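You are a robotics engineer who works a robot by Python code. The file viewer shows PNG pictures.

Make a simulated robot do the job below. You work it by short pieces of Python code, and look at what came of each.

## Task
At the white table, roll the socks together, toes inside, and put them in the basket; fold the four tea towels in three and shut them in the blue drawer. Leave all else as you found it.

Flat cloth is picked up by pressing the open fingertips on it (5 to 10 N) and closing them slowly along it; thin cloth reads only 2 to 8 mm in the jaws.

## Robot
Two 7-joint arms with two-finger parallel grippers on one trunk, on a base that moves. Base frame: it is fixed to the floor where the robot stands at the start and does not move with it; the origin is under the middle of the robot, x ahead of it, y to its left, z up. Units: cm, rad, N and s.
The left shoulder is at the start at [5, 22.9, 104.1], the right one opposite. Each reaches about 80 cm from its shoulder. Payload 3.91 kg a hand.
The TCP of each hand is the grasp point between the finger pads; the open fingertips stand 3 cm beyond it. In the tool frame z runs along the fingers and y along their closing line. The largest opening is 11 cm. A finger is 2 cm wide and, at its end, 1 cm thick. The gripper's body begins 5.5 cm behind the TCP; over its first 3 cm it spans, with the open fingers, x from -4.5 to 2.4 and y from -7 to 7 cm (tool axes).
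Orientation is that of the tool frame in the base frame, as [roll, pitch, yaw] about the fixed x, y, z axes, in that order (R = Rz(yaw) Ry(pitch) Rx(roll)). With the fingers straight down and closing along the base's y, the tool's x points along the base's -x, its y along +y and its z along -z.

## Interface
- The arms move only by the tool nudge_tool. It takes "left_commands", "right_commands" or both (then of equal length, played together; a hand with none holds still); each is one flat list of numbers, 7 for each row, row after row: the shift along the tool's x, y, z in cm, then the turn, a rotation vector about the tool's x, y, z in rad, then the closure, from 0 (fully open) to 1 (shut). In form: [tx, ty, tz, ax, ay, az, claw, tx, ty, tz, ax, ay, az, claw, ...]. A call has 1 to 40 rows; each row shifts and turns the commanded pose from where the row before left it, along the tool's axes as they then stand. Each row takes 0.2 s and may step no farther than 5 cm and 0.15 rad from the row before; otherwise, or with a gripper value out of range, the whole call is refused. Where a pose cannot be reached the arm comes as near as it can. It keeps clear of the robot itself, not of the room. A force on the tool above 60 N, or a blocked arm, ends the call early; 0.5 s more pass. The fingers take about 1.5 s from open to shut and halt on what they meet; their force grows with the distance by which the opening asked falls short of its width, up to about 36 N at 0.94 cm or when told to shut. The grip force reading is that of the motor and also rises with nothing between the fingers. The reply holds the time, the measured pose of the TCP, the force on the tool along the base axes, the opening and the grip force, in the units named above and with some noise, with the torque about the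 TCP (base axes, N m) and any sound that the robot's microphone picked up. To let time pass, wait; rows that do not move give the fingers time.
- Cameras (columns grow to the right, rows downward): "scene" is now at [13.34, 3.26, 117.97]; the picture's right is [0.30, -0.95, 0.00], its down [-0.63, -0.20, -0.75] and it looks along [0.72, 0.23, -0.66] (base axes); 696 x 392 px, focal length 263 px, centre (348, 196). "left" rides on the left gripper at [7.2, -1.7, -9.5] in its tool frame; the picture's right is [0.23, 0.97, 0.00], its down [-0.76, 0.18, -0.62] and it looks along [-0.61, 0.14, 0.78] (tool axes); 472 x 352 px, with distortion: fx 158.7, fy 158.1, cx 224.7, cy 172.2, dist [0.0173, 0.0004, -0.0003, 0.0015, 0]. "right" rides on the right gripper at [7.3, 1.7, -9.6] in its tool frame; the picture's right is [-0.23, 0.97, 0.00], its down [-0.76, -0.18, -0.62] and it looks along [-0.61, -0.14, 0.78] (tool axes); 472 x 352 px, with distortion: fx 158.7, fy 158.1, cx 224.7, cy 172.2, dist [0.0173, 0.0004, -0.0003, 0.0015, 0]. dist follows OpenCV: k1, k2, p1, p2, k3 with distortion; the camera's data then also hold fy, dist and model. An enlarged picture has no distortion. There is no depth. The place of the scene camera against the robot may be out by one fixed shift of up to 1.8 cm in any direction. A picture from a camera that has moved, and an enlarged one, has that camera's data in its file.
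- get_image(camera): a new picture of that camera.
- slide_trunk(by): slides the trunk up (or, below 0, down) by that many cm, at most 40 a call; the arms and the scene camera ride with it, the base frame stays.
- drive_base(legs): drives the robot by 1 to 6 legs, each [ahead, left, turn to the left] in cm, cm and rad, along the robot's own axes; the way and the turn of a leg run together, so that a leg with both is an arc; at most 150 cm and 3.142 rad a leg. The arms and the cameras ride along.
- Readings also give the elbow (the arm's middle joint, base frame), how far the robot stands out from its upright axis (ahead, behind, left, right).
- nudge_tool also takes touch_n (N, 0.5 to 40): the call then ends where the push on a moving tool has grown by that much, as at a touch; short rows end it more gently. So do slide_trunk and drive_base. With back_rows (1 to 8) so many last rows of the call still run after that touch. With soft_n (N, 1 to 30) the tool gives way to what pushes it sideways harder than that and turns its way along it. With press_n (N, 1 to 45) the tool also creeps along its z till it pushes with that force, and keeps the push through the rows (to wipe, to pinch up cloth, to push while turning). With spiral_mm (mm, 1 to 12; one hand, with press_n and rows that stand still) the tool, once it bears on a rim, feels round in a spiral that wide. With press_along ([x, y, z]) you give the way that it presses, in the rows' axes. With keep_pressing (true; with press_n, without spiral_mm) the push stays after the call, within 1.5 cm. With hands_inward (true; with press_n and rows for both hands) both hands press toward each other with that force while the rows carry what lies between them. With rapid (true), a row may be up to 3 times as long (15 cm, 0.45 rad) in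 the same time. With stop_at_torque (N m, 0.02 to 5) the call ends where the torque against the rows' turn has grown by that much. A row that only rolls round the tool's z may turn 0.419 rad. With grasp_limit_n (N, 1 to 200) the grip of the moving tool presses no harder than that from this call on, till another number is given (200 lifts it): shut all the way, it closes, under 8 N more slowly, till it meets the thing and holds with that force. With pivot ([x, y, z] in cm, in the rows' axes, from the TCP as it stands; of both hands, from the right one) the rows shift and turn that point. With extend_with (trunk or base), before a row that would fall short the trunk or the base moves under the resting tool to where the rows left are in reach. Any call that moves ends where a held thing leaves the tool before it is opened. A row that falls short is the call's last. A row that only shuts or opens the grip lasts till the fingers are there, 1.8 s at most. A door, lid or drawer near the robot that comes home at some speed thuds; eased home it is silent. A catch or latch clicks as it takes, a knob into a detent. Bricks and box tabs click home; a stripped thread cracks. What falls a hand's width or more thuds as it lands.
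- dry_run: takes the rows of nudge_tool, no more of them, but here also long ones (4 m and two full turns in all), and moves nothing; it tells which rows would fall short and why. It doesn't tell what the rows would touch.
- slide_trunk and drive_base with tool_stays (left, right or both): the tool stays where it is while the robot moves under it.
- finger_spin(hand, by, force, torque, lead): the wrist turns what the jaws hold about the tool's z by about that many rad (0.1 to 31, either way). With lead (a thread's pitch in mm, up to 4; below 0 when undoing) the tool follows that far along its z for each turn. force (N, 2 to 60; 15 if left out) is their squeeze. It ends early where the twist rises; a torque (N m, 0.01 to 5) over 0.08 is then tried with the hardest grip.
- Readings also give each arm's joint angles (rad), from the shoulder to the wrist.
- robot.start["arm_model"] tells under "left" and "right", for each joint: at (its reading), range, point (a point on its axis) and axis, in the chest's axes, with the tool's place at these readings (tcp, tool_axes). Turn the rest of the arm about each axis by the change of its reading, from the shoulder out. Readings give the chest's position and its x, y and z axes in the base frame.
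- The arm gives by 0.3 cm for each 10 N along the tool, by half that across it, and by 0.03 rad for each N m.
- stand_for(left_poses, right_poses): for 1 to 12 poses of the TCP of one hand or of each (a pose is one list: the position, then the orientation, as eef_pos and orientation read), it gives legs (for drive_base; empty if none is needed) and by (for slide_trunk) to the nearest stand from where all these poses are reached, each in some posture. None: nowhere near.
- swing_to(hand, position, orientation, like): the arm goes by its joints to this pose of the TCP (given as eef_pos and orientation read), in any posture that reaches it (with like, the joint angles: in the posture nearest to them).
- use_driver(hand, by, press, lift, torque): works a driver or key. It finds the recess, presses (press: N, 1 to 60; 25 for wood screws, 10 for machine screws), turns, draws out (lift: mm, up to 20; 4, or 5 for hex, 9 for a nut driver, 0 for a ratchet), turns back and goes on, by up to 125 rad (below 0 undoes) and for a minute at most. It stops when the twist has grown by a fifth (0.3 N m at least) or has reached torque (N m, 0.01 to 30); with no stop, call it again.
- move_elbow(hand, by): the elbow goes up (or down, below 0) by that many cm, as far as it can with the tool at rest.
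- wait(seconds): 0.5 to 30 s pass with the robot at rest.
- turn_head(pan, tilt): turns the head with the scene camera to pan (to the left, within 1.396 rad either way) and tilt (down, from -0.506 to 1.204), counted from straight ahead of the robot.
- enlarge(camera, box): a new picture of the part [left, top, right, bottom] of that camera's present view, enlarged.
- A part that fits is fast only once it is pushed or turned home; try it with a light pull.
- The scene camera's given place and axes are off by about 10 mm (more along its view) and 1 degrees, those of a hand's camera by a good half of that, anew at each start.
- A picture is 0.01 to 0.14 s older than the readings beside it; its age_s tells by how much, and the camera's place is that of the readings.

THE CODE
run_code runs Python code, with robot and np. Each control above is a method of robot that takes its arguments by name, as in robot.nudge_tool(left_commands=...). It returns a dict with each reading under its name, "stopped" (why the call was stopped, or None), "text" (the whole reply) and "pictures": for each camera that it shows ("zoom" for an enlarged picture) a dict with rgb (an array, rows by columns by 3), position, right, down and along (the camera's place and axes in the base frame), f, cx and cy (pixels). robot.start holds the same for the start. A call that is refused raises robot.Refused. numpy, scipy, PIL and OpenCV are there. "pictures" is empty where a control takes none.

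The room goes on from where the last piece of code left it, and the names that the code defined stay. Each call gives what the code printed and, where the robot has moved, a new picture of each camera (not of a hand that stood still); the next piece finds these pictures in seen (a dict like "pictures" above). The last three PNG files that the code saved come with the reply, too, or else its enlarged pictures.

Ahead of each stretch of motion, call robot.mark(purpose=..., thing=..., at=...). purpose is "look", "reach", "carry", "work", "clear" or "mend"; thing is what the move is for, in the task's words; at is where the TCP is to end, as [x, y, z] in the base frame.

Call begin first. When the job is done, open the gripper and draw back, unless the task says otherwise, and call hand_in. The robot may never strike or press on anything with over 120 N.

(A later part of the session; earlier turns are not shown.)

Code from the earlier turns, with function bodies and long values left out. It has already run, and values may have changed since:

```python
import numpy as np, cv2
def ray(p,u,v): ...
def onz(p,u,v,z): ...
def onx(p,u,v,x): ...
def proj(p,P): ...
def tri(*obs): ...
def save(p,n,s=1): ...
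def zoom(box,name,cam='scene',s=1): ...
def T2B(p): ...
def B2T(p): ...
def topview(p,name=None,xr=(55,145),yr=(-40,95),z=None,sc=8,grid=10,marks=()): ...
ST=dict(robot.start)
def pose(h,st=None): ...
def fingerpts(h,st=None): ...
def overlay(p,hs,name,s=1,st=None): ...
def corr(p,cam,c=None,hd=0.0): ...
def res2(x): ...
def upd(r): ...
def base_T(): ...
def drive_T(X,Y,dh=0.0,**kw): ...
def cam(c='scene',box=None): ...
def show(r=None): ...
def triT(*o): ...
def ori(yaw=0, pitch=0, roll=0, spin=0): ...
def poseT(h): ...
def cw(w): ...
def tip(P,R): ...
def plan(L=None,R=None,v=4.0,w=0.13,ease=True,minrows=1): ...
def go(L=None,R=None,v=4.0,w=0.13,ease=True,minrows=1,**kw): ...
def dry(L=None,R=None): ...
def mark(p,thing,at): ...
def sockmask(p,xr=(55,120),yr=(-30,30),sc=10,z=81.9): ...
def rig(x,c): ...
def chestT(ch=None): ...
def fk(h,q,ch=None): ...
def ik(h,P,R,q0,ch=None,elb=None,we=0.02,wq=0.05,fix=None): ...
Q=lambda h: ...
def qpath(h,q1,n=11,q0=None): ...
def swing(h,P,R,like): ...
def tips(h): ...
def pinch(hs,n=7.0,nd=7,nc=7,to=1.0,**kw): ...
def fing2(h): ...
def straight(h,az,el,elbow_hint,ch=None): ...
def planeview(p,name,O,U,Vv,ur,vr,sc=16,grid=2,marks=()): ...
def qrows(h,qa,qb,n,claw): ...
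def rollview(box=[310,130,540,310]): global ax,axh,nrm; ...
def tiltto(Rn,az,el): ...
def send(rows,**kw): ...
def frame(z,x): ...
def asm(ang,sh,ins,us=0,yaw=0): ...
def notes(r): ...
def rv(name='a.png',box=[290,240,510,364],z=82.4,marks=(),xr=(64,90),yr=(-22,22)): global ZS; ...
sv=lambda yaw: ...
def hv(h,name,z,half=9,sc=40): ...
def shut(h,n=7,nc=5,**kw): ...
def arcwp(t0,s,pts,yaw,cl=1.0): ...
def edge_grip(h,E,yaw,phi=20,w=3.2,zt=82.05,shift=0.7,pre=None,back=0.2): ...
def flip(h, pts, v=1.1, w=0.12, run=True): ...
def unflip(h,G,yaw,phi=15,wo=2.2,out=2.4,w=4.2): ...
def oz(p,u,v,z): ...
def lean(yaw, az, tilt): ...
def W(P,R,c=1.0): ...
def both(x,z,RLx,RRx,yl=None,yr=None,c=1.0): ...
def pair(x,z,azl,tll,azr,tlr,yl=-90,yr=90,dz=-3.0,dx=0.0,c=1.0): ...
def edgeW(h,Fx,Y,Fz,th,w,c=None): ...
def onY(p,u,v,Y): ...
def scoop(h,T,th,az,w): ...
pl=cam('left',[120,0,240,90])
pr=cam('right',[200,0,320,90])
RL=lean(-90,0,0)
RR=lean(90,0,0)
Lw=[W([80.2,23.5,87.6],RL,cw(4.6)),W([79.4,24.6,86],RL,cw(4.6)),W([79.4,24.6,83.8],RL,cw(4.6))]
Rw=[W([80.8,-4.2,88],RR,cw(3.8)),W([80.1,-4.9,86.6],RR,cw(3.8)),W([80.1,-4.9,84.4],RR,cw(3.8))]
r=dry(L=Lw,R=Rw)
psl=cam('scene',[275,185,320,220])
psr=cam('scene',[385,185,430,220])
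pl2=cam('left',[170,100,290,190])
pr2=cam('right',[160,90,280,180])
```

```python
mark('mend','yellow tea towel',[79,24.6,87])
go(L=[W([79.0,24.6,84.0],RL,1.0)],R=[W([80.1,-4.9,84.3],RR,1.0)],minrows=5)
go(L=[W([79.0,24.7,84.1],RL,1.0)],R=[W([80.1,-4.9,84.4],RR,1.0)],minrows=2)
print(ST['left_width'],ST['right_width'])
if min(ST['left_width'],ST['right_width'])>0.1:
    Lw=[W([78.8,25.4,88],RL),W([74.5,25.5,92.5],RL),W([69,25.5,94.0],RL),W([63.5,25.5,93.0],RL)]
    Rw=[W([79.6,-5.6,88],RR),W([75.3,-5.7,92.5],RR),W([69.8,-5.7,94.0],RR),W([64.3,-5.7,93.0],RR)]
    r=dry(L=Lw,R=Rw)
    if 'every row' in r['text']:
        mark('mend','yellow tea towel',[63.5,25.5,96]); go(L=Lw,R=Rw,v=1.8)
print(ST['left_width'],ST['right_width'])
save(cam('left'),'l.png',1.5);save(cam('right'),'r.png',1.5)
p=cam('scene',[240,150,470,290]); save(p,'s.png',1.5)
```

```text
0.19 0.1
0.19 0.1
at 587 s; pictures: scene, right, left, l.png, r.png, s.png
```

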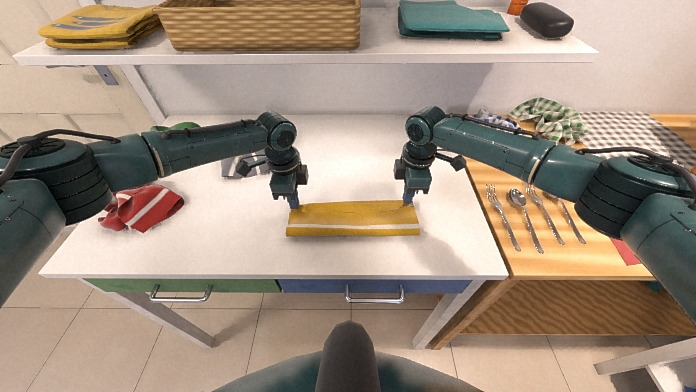

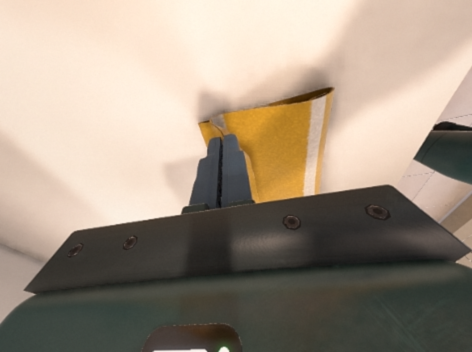

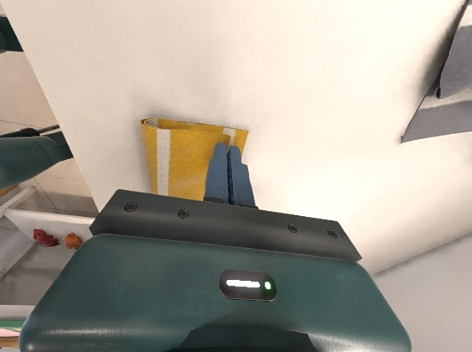

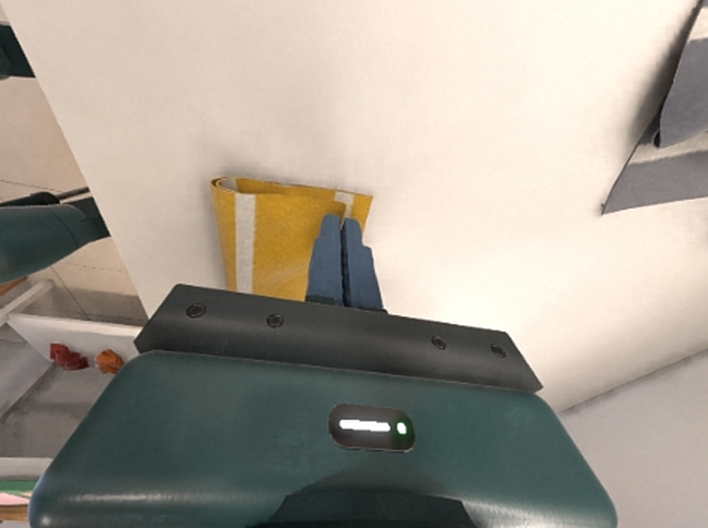

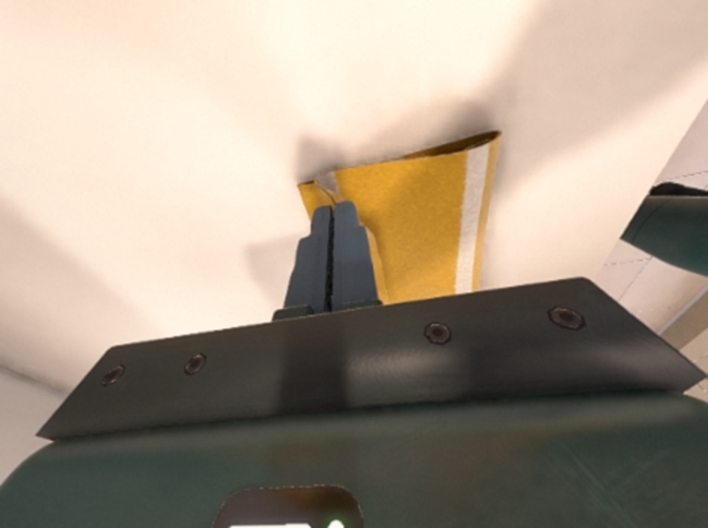

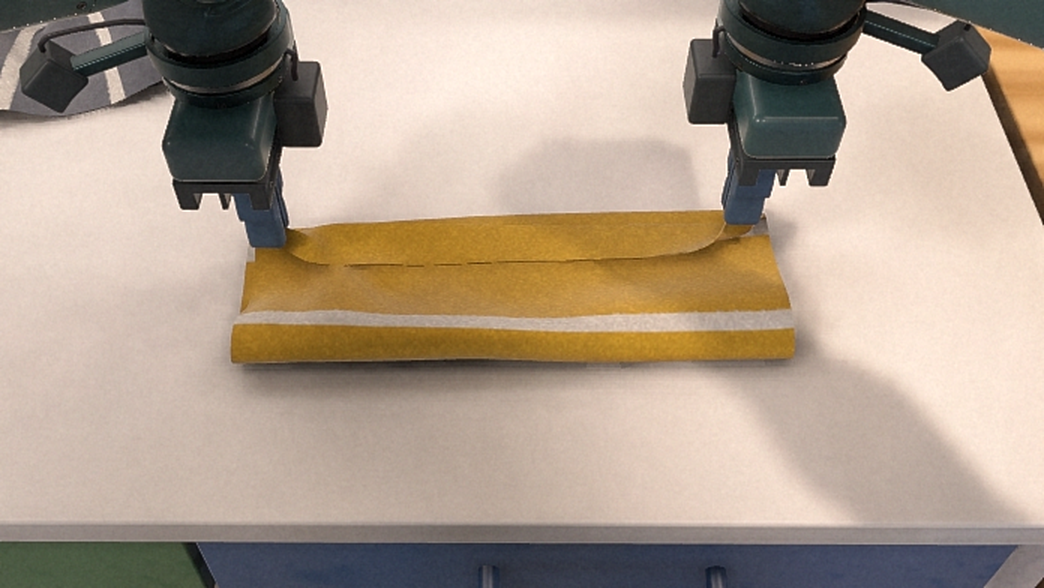

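```python
Lw=[W([78.8,25.2,88],RL),W([74.5,25.3,92.3],RL),W([69,25.3,93.8],RL),W([63.5,25.3,92.8],RL)]
Rw=[W([79.6,-5.4,88],RR),W([75.3,-5.5,92.3],RR),W([69.8,-5.5,93.8],RR),W([64.3,-5.5,92.8],RR)]
r=dry(L=Lw,R=Rw)
if 'every row' in r['text']:
    mark('mend','yellow tea towel',[63.5,25.5,96]); go(L=Lw,R=Rw,v=1.6)
print(ST['left_width'],ST['right_width'])
save(cam('left'),'l.png',1.5);save(cam('right'),'r.png',1.5)
p=cam('scene',[240,150,470,290]); save(p,'s.png',1.5)
```

```text
every row is in reach
0.19 0.1
at 590 s; pictures: scene, right, left, l.png, r.png, s.png
```

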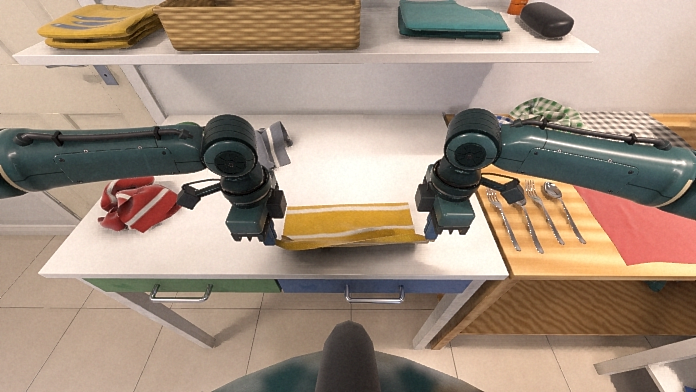

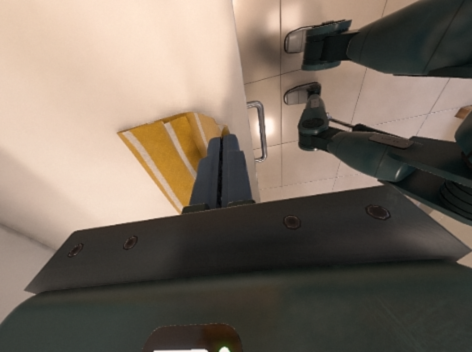

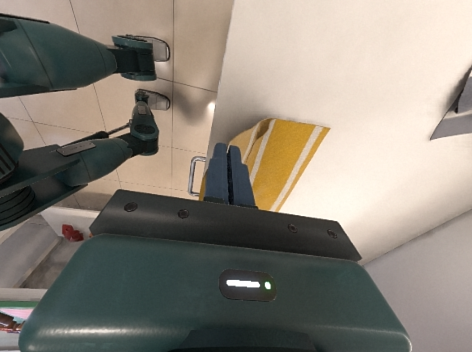

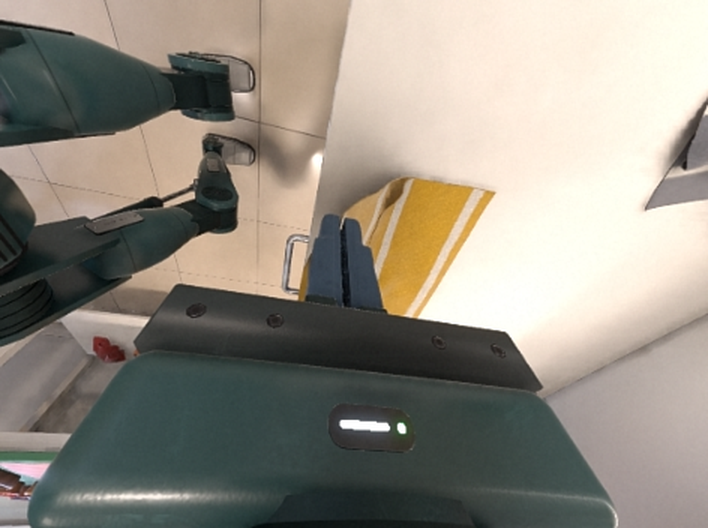

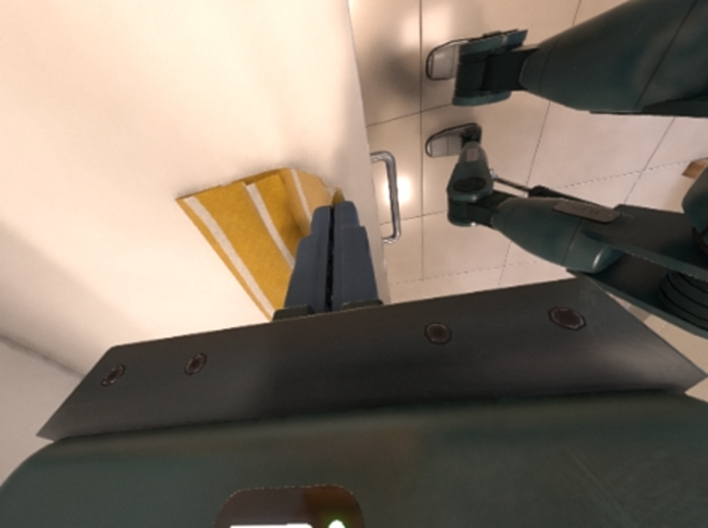

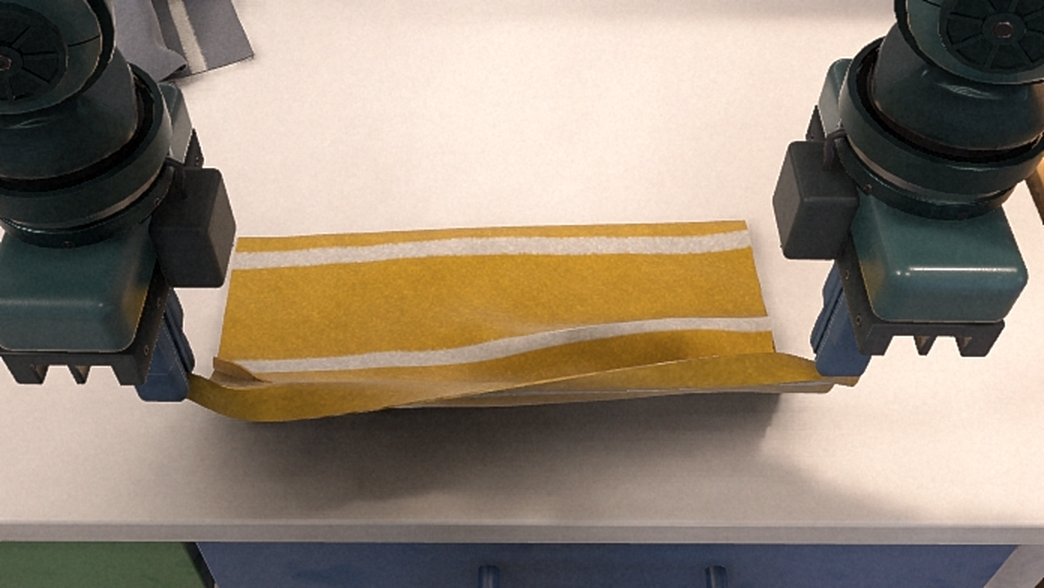

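```python
pl=cam('left',[200,100,300,175]);pr=cam('right',[135,90,235,165])
save(pl,'l.png',2);save(pr,'r.png',2)
p=cam('scene',[270,190,440,260]); save(p,'s.png',2)
```

```text
at 590 s; pictures: l.png, r.png, s.png
```

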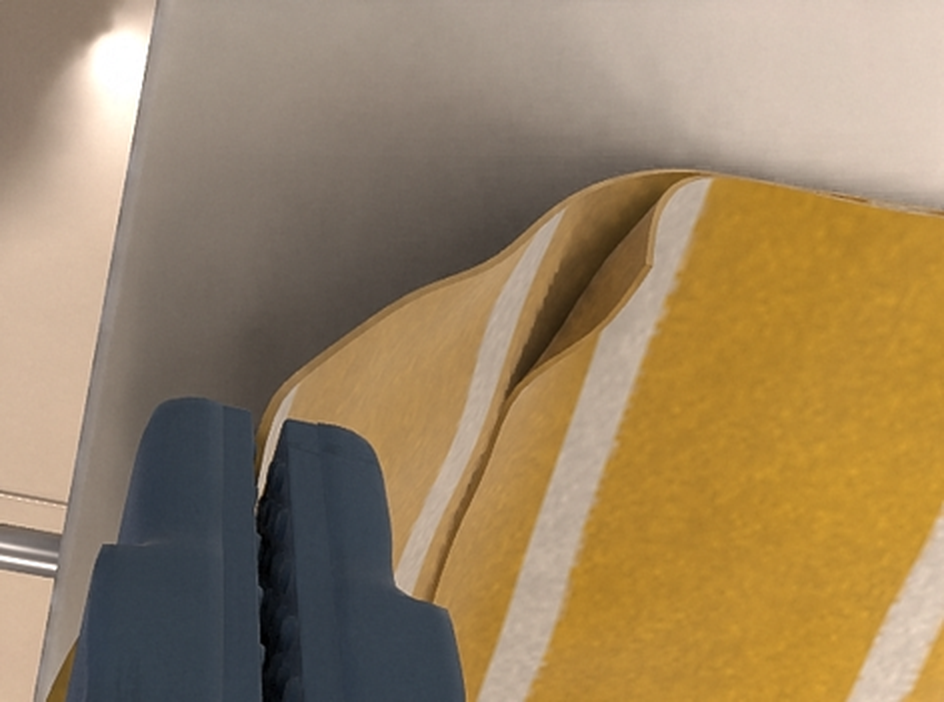

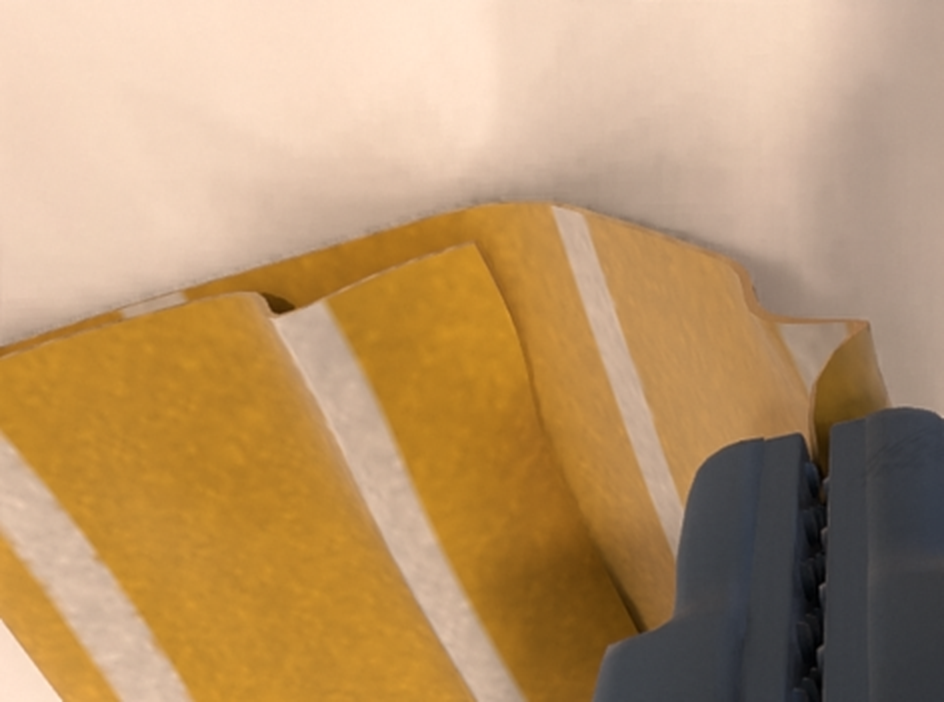

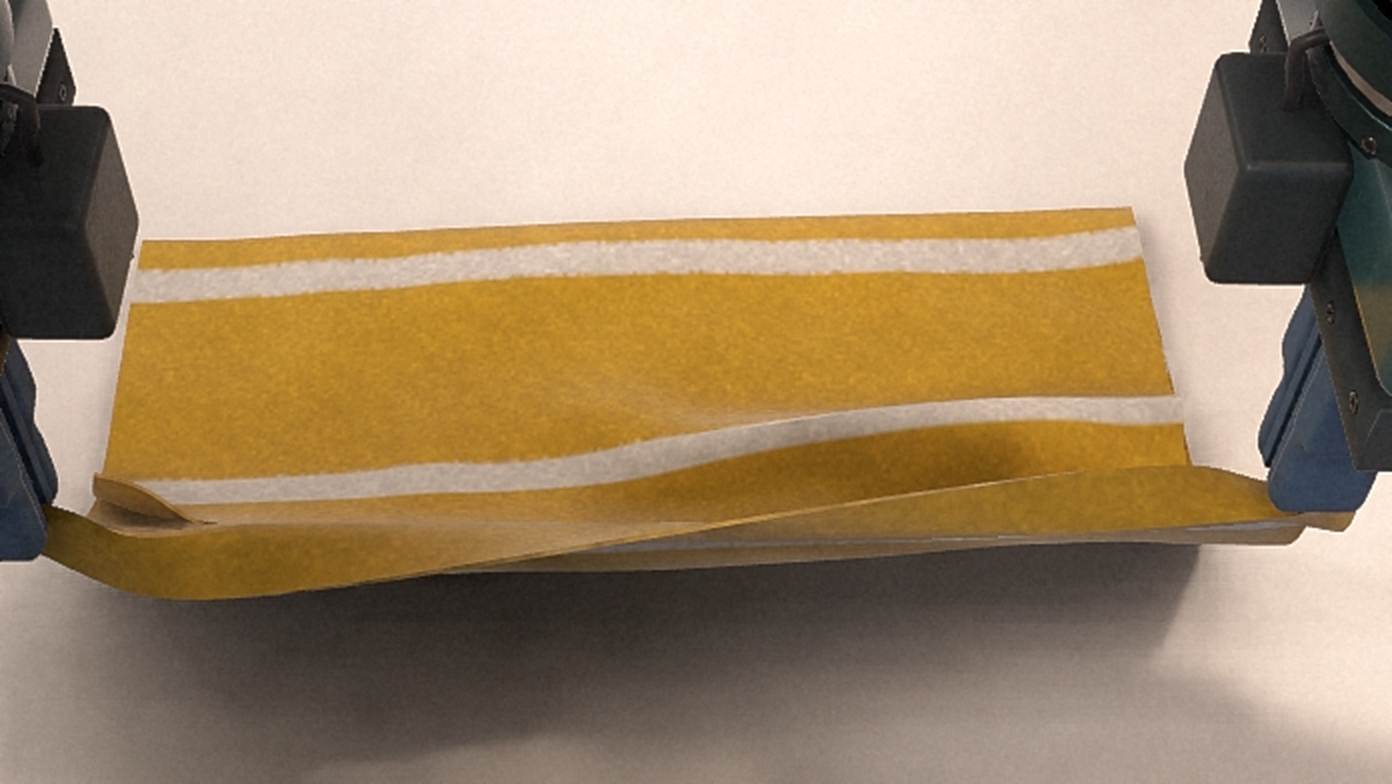

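```python
Lw=[W([66,25.4,94.0],RL),W([69,25.5,94.2],RL),W([74.3,25.5,92.1],RL),W([77.7,25.5,88.8],RL),W([79.2,25.5,85.6],RL)]
Rw=[W([66.6,-5.6,94.6],RR),W([69.8,-5.7,94.9],RR),W([75.6,-5.7,92.8],RR),W([79.3,-5.7,89.2],RR),W([80.8,-5.7,85.8],RR)]
r=dry(L=Lw,R=Rw)
if 'every row' in r['text']:
    mark('work','yellow tea towel',[79.2,25.5,88.6]); go(L=Lw,R=Rw,v=1.6)
print(ST['left_width'],ST['right_width'])
save(cam('left',[110,90,290,220]),'l.png',1.5);save(cam('right',[180,60,360,190]),'r.png',1.5)
p=cam('scene',[270,170,440,260]); save(p,'s.png',2)
```

```text
every row is in reach
0.19 0.1
at 593 s; pictures: scene, right, left, l.png, r.png, s.png
```

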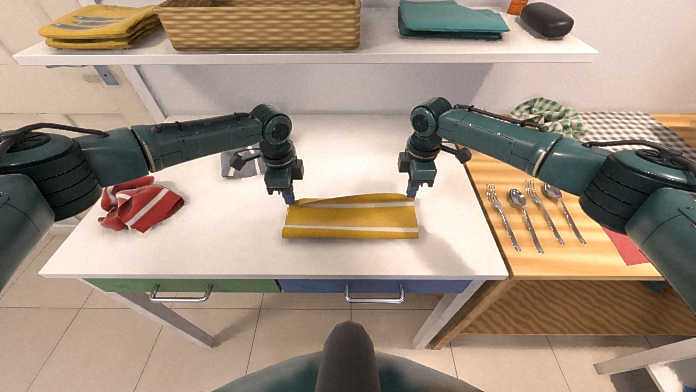

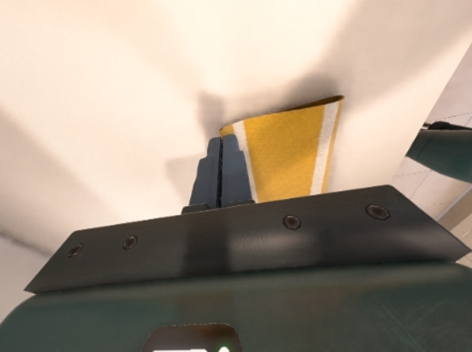

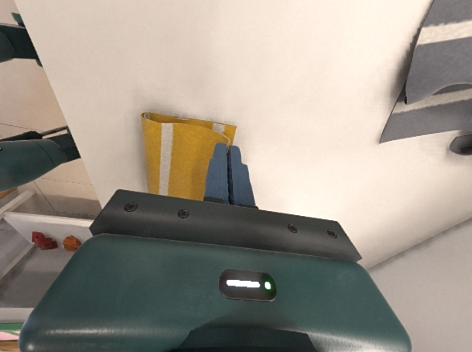

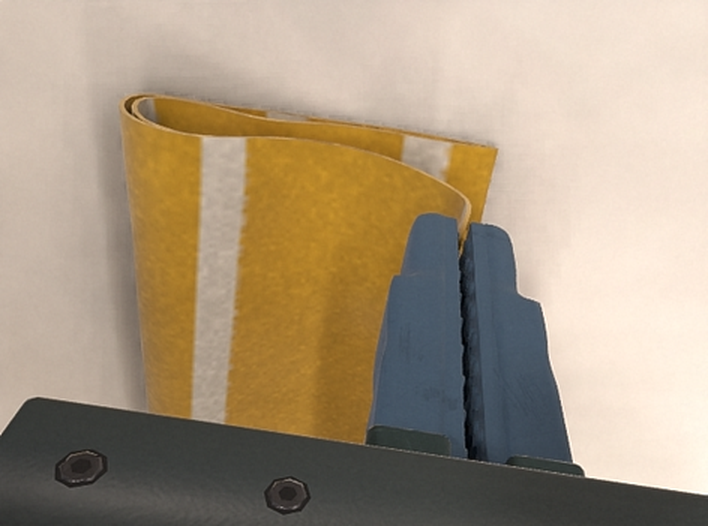

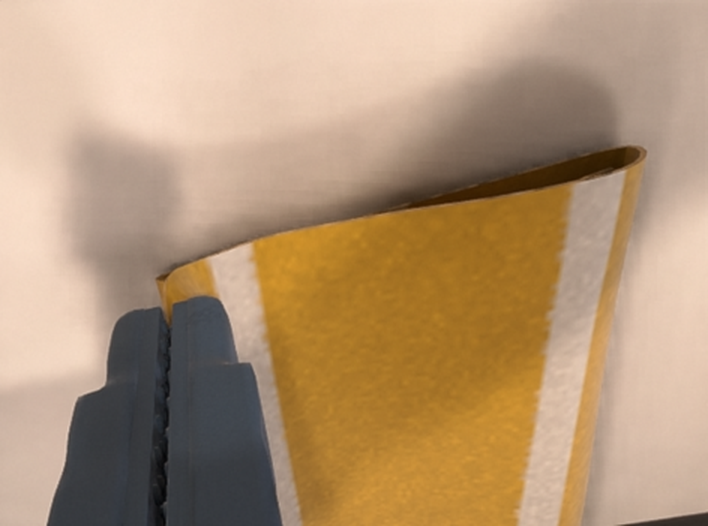

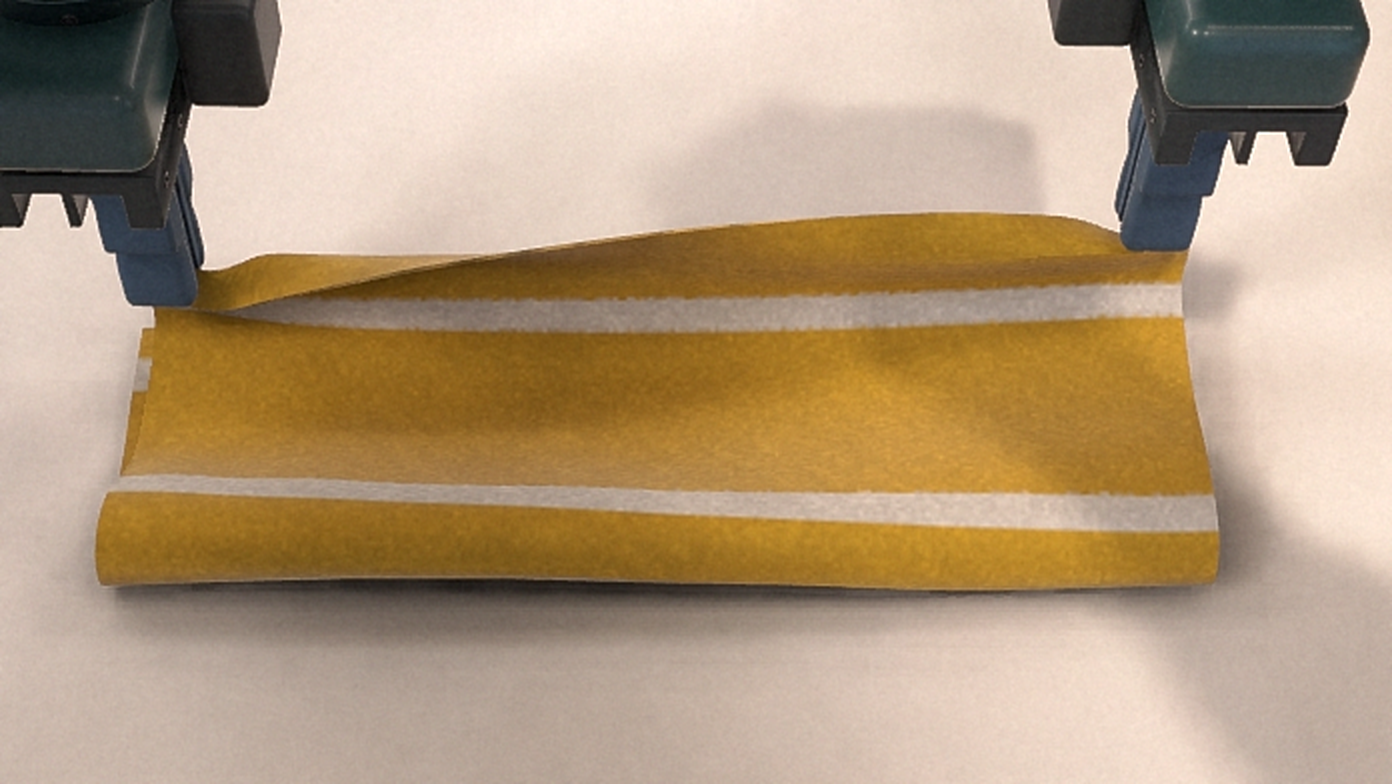

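```python
mark('work','yellow tea towel',[82,25.6,86.3])
Lw=[W([80.8,25.6,84.7],RL),W([81.7,25.6,83.3],RL)]
Rw=[W([82.2,-5.8,84.6],RR),W([83.0,-5.8,83.2],RR)]
go(L=Lw,R=Rw,v=1.0)
print(ST['left_width'],ST['right_width'],tips('left'),tips('right'))
save(cam('left',[110,90,290,220]),'l.png',1.5);save(cam('right',[180,60,360,190]),'r.png',1.5)
p=cam('scene',[270,170,440,260]); save(p,'s.png',2)
```

```text
0.19 0.1 [81.72 25.56 83.33] [83.05 -5.89 83.3 ]
at 595 s; pictures: scene, right, left, l.png, r.png, s.png
```

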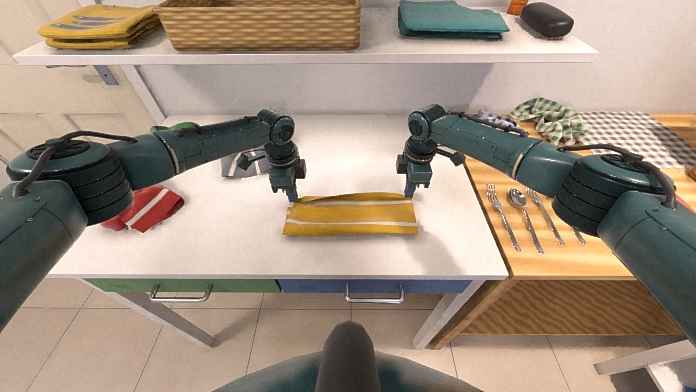

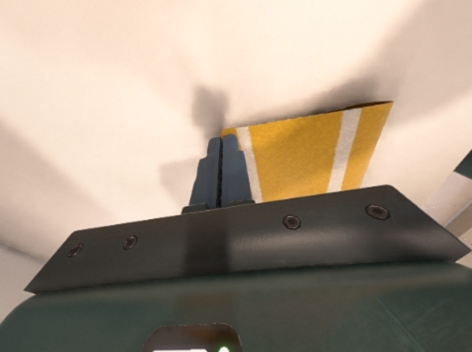

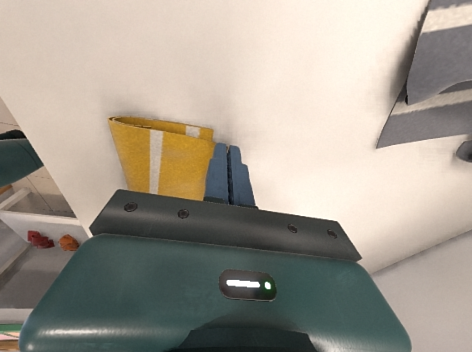

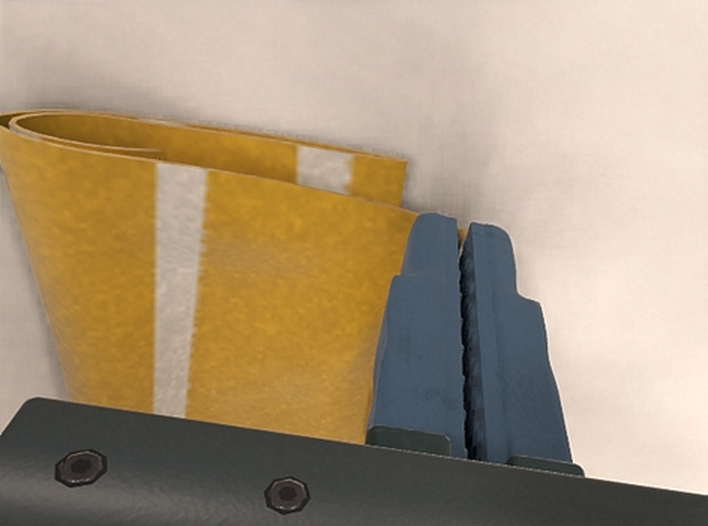

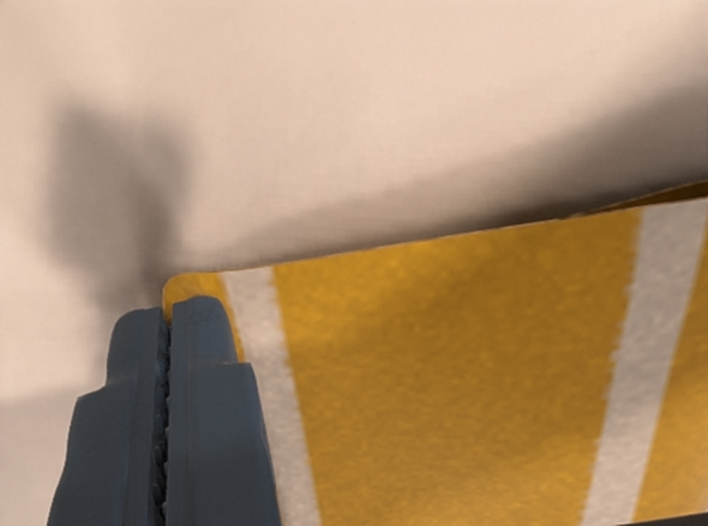

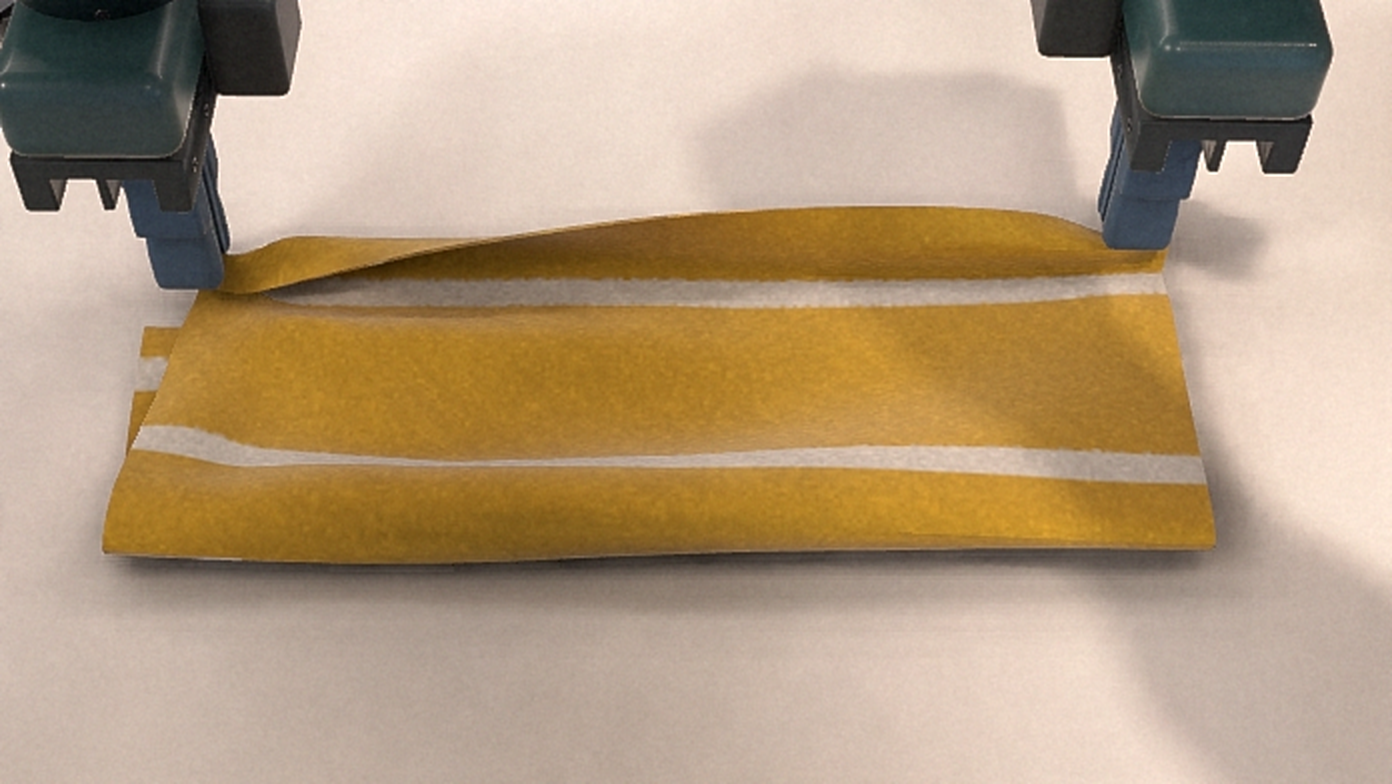

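```python
Lw=[W([80.5,25.5,87.5],RL),W([75,25.4,92.0],RL),W([68,25.4,93.3],RL),W([62.5,25.4,91.2],RL),W([59.3,25.4,87.8],RL)]
Rw=[W([81.6,-5.7,87.5],RR),W([76,-5.6,92.5],RR),W([69,-5.6,93.8],RR),W([63.2,-5.6,91.5],RR),W([59.9,-5.6,88.0],RR)]
r=dry(L=Lw,R=Rw)
if 'every row' in r['text']:
    mark('mend','yellow tea towel',[59.3,25.4,90.8]); go(L=Lw,R=Rw,v=1.8)
print(ST['left_width'],ST['right_width'])
save(cam('left',[200,70,360,190]),'l.png',1.5);save(cam('right',[90,70,250,190]),'r.png',1.5)
p=cam('scene',[250,180,460,290]); save(p,'s.png',2)
```

```text
every row is in reach
0.19 0.1
at 599 s; pictures: scene, right, left, l.png, r.png, s.png
```

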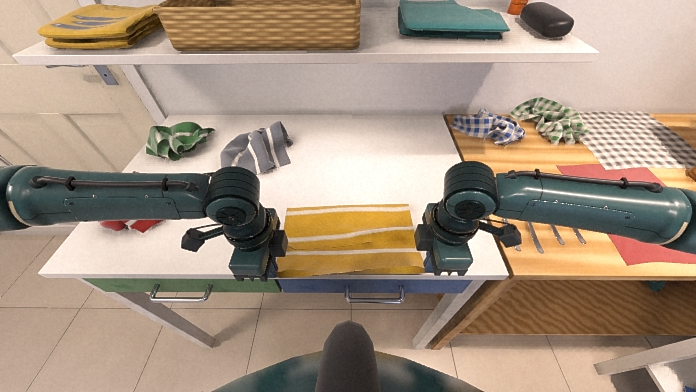

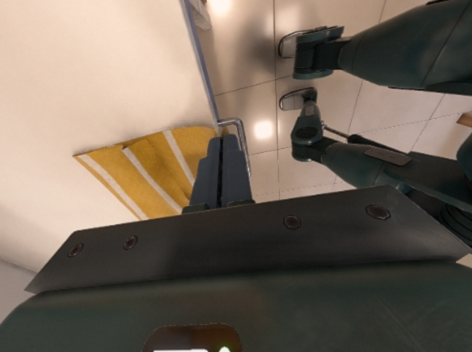

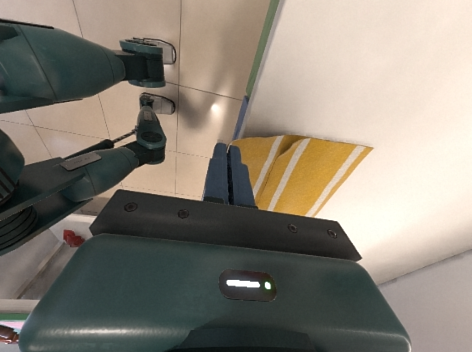

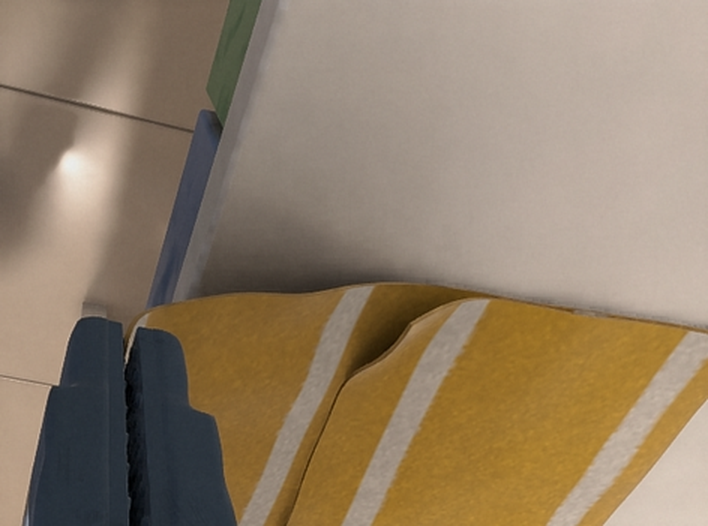

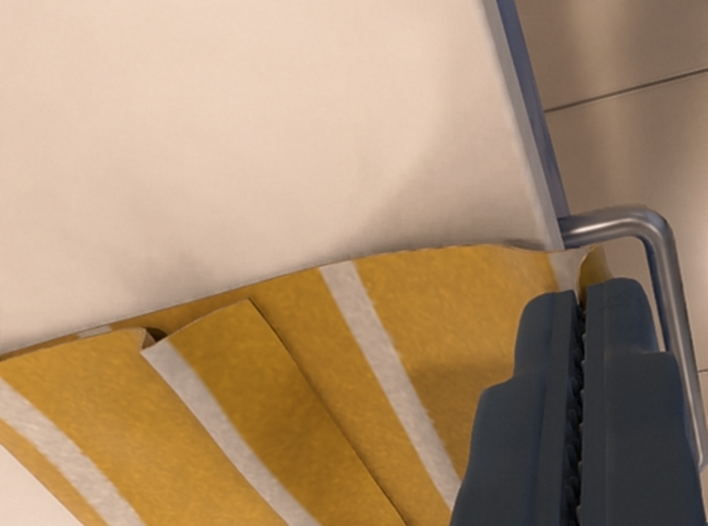

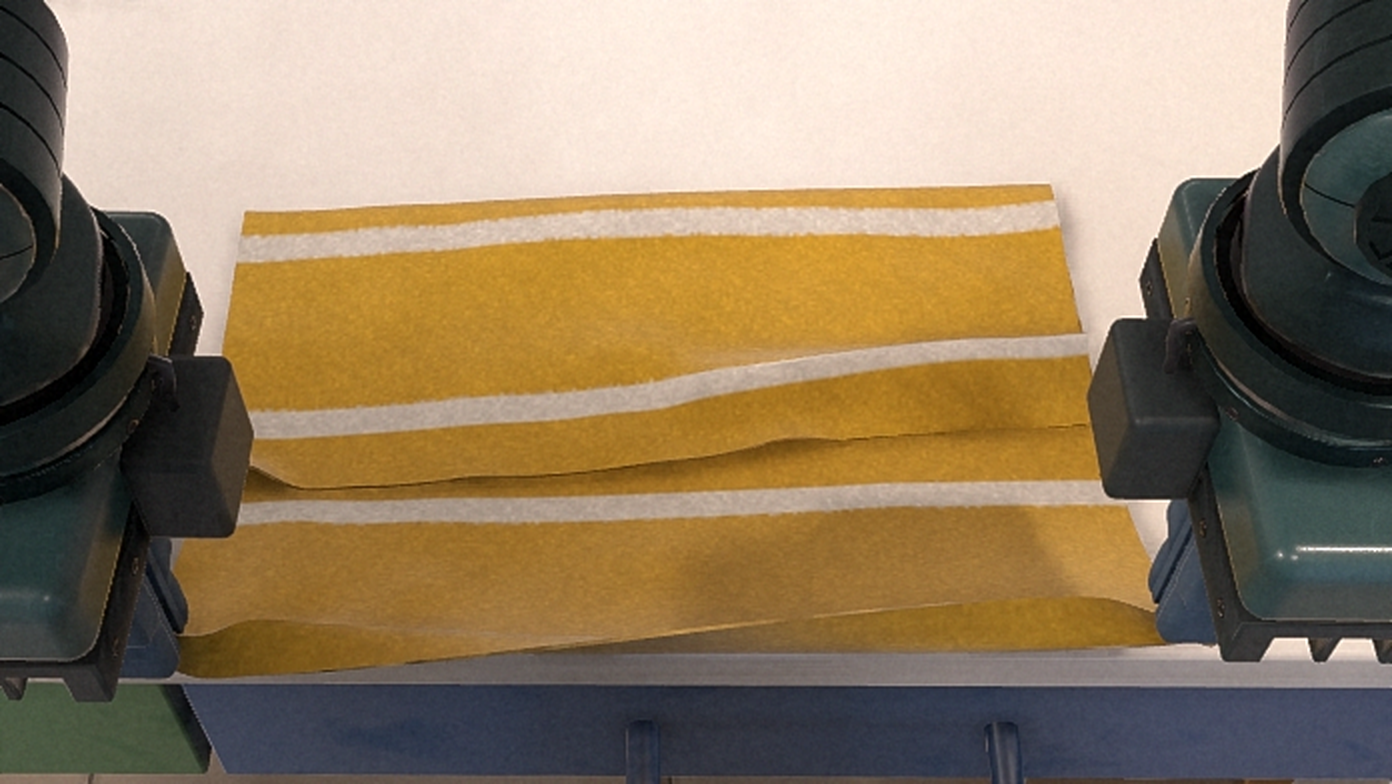

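```python
topview(p,'t.png',xr=(58,86),yr=(-10,30),z=82.1,sc=28,grid=2)
```

```text
at 599 s; pictures: t.png
```

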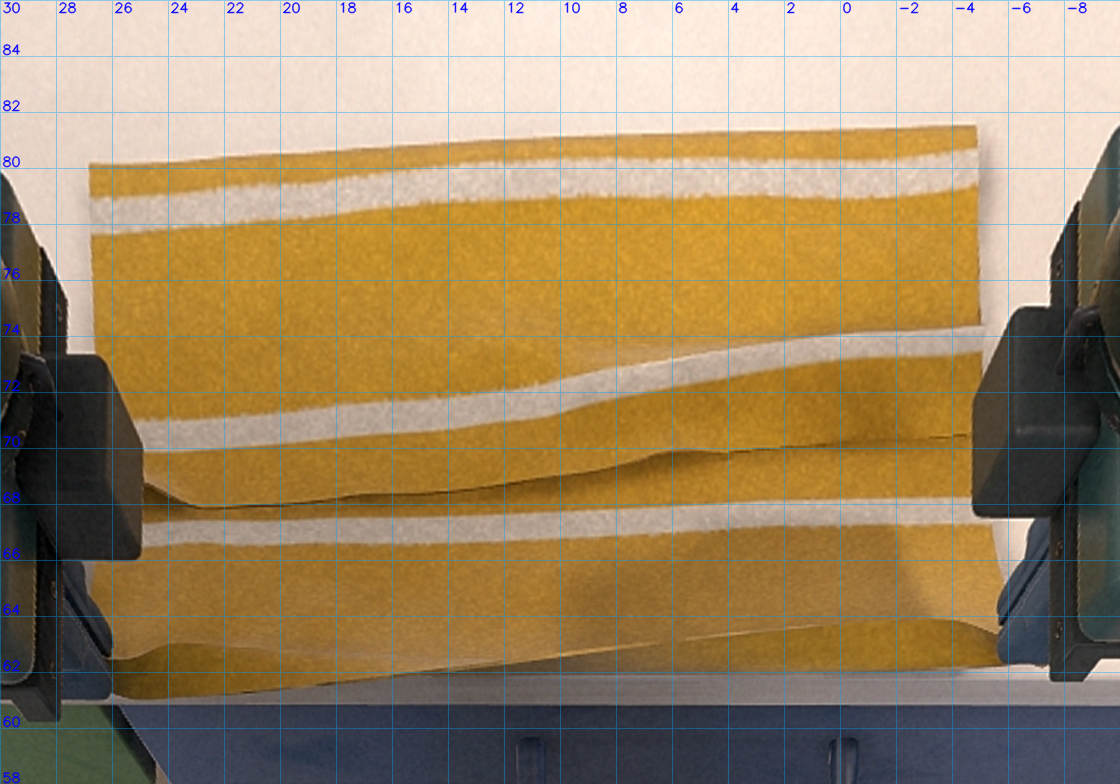

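```python
Lw=[W([62.5,25.5,90.2],RL),W([67.5,25.6,91.5],RL),W([72.5,25.7,90.0],RL),W([75.8,25.8,87.4],RL),W([77.4,25.8,85.4],RL)]
Rw=[W([63.0,-5.5,90.5],RR),W([68,-5.4,92.0],RR),W([73.1,-5.3,90.4],RR),W([76.5,-5.2,87.7],RR),W([78.2,-5.2,85.6],RR)]
r=dry(L=Lw,R=Rw)
if 'every row' in r['text']:
    mark('work','yellow tea towel',[77.4,25.8,88.4]); go(L=Lw,R=Rw,v=1.6)
print(ST['left_width'],ST['right_width'])
save(cam('left',[110,90,290,220]),'l.png',1.5);save(cam('right',[180,60,360,190]),'r.png',1.5)
p=cam('scene',[260,175,450,275]); save(p,'s.png',2)
```

```text
every row is in reach
0.19 0.1
at 602 s; pictures: scene, right, left, l.png, r.png, s.png
```

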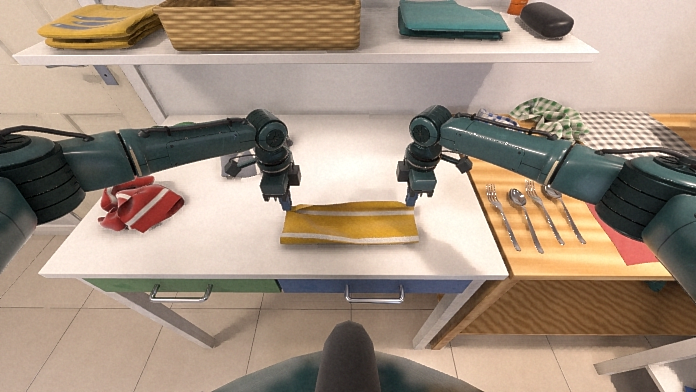

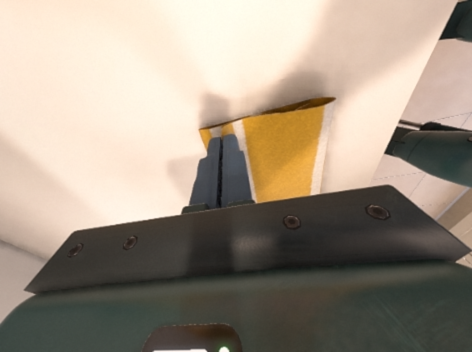

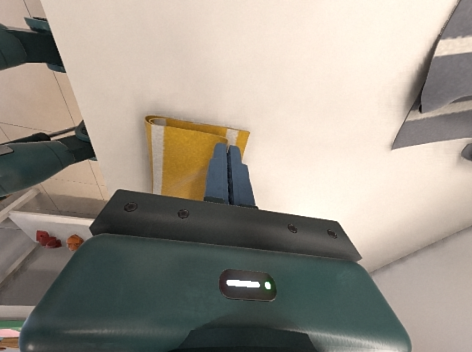

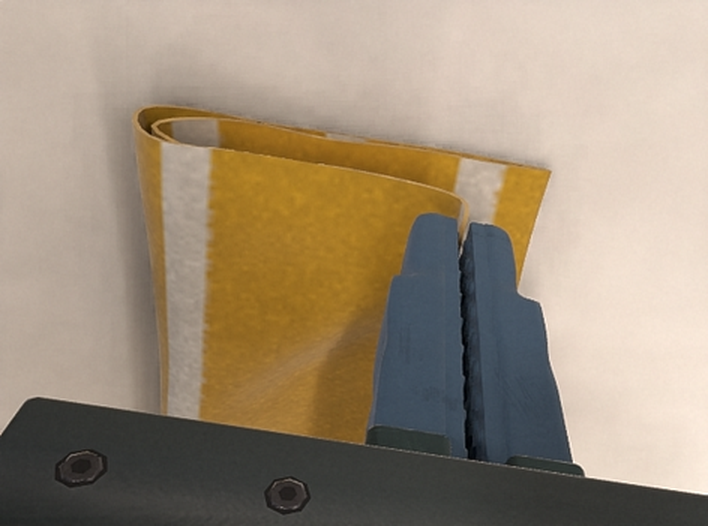

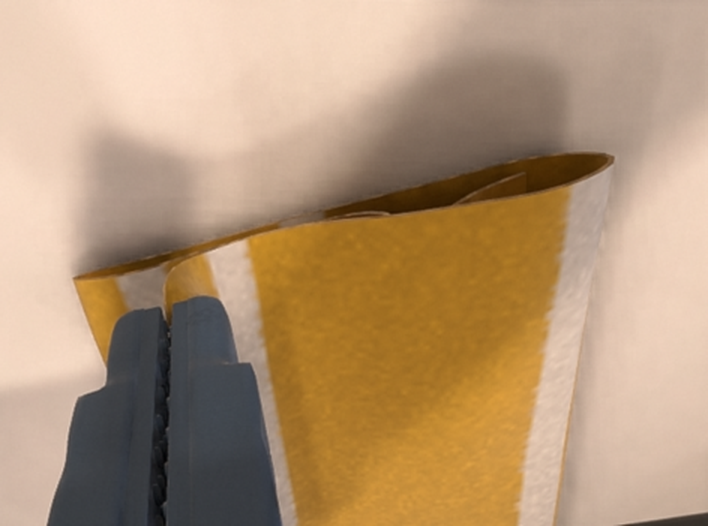

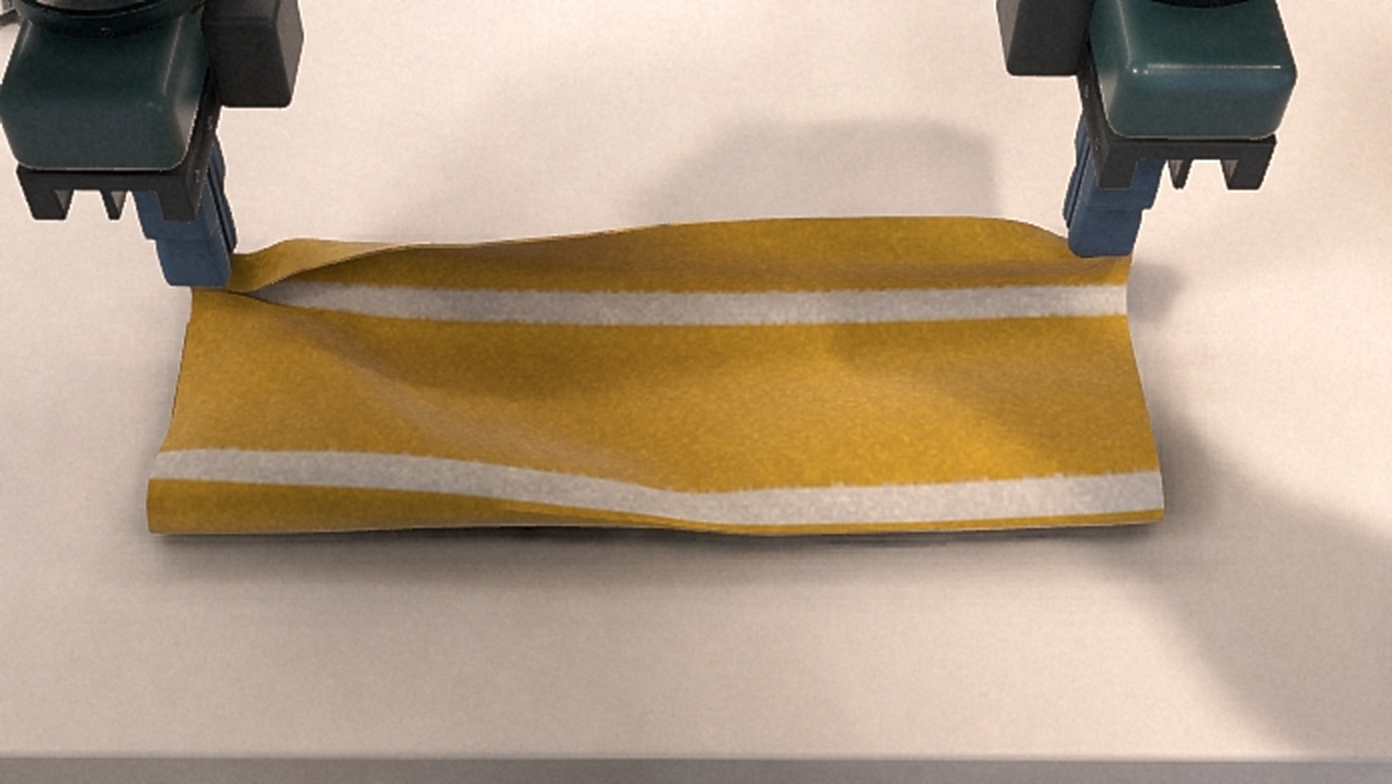

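```python
mark('work','yellow tea towel',[77.7,17.2,85.8])
Lw=[W([78.3,25.8,85.4],RL,cw(2.0)),W([78.6,25.8,85.6],RL,cw(2.6)),W([77.5,25.5,88.3],RL,cw(2.6)),W([74.3,18.5,87.3],RL,1.0),W([74.7,17.2,83.8],RL,1.0)]
Rw=[W([79.1,-5.2,85.6],RR,cw(2.0)),W([79.4,-5.2,85.8],RR,cw(2.6)),W([78.3,-5.0,88.3],RR,cw(2.6)),W([74.6,2.6,87.3],RR,1.0),W([75.0,3.9,83.8],RR,1.0)]
r=dry(L=Lw,R=Rw)
if 'every row' in r['text']:
    go(L=Lw[:2],R=Rw[:2],v=0.5);go(L=Lw[2:],R=Rw[2:],v=2.0)
print(ST['left_width'],ST['right_width'])
save(cam('left'),'l.png',1.5);save(cam('right'),'r.png',1.5)
p=cam('scene',[260,175,450,275]); save(p,'s.png',2)
```

```text
every row is in reach
0.0 0.0
at 606 s; pictures: scene, right, left, l.png, r.png, s.png
```

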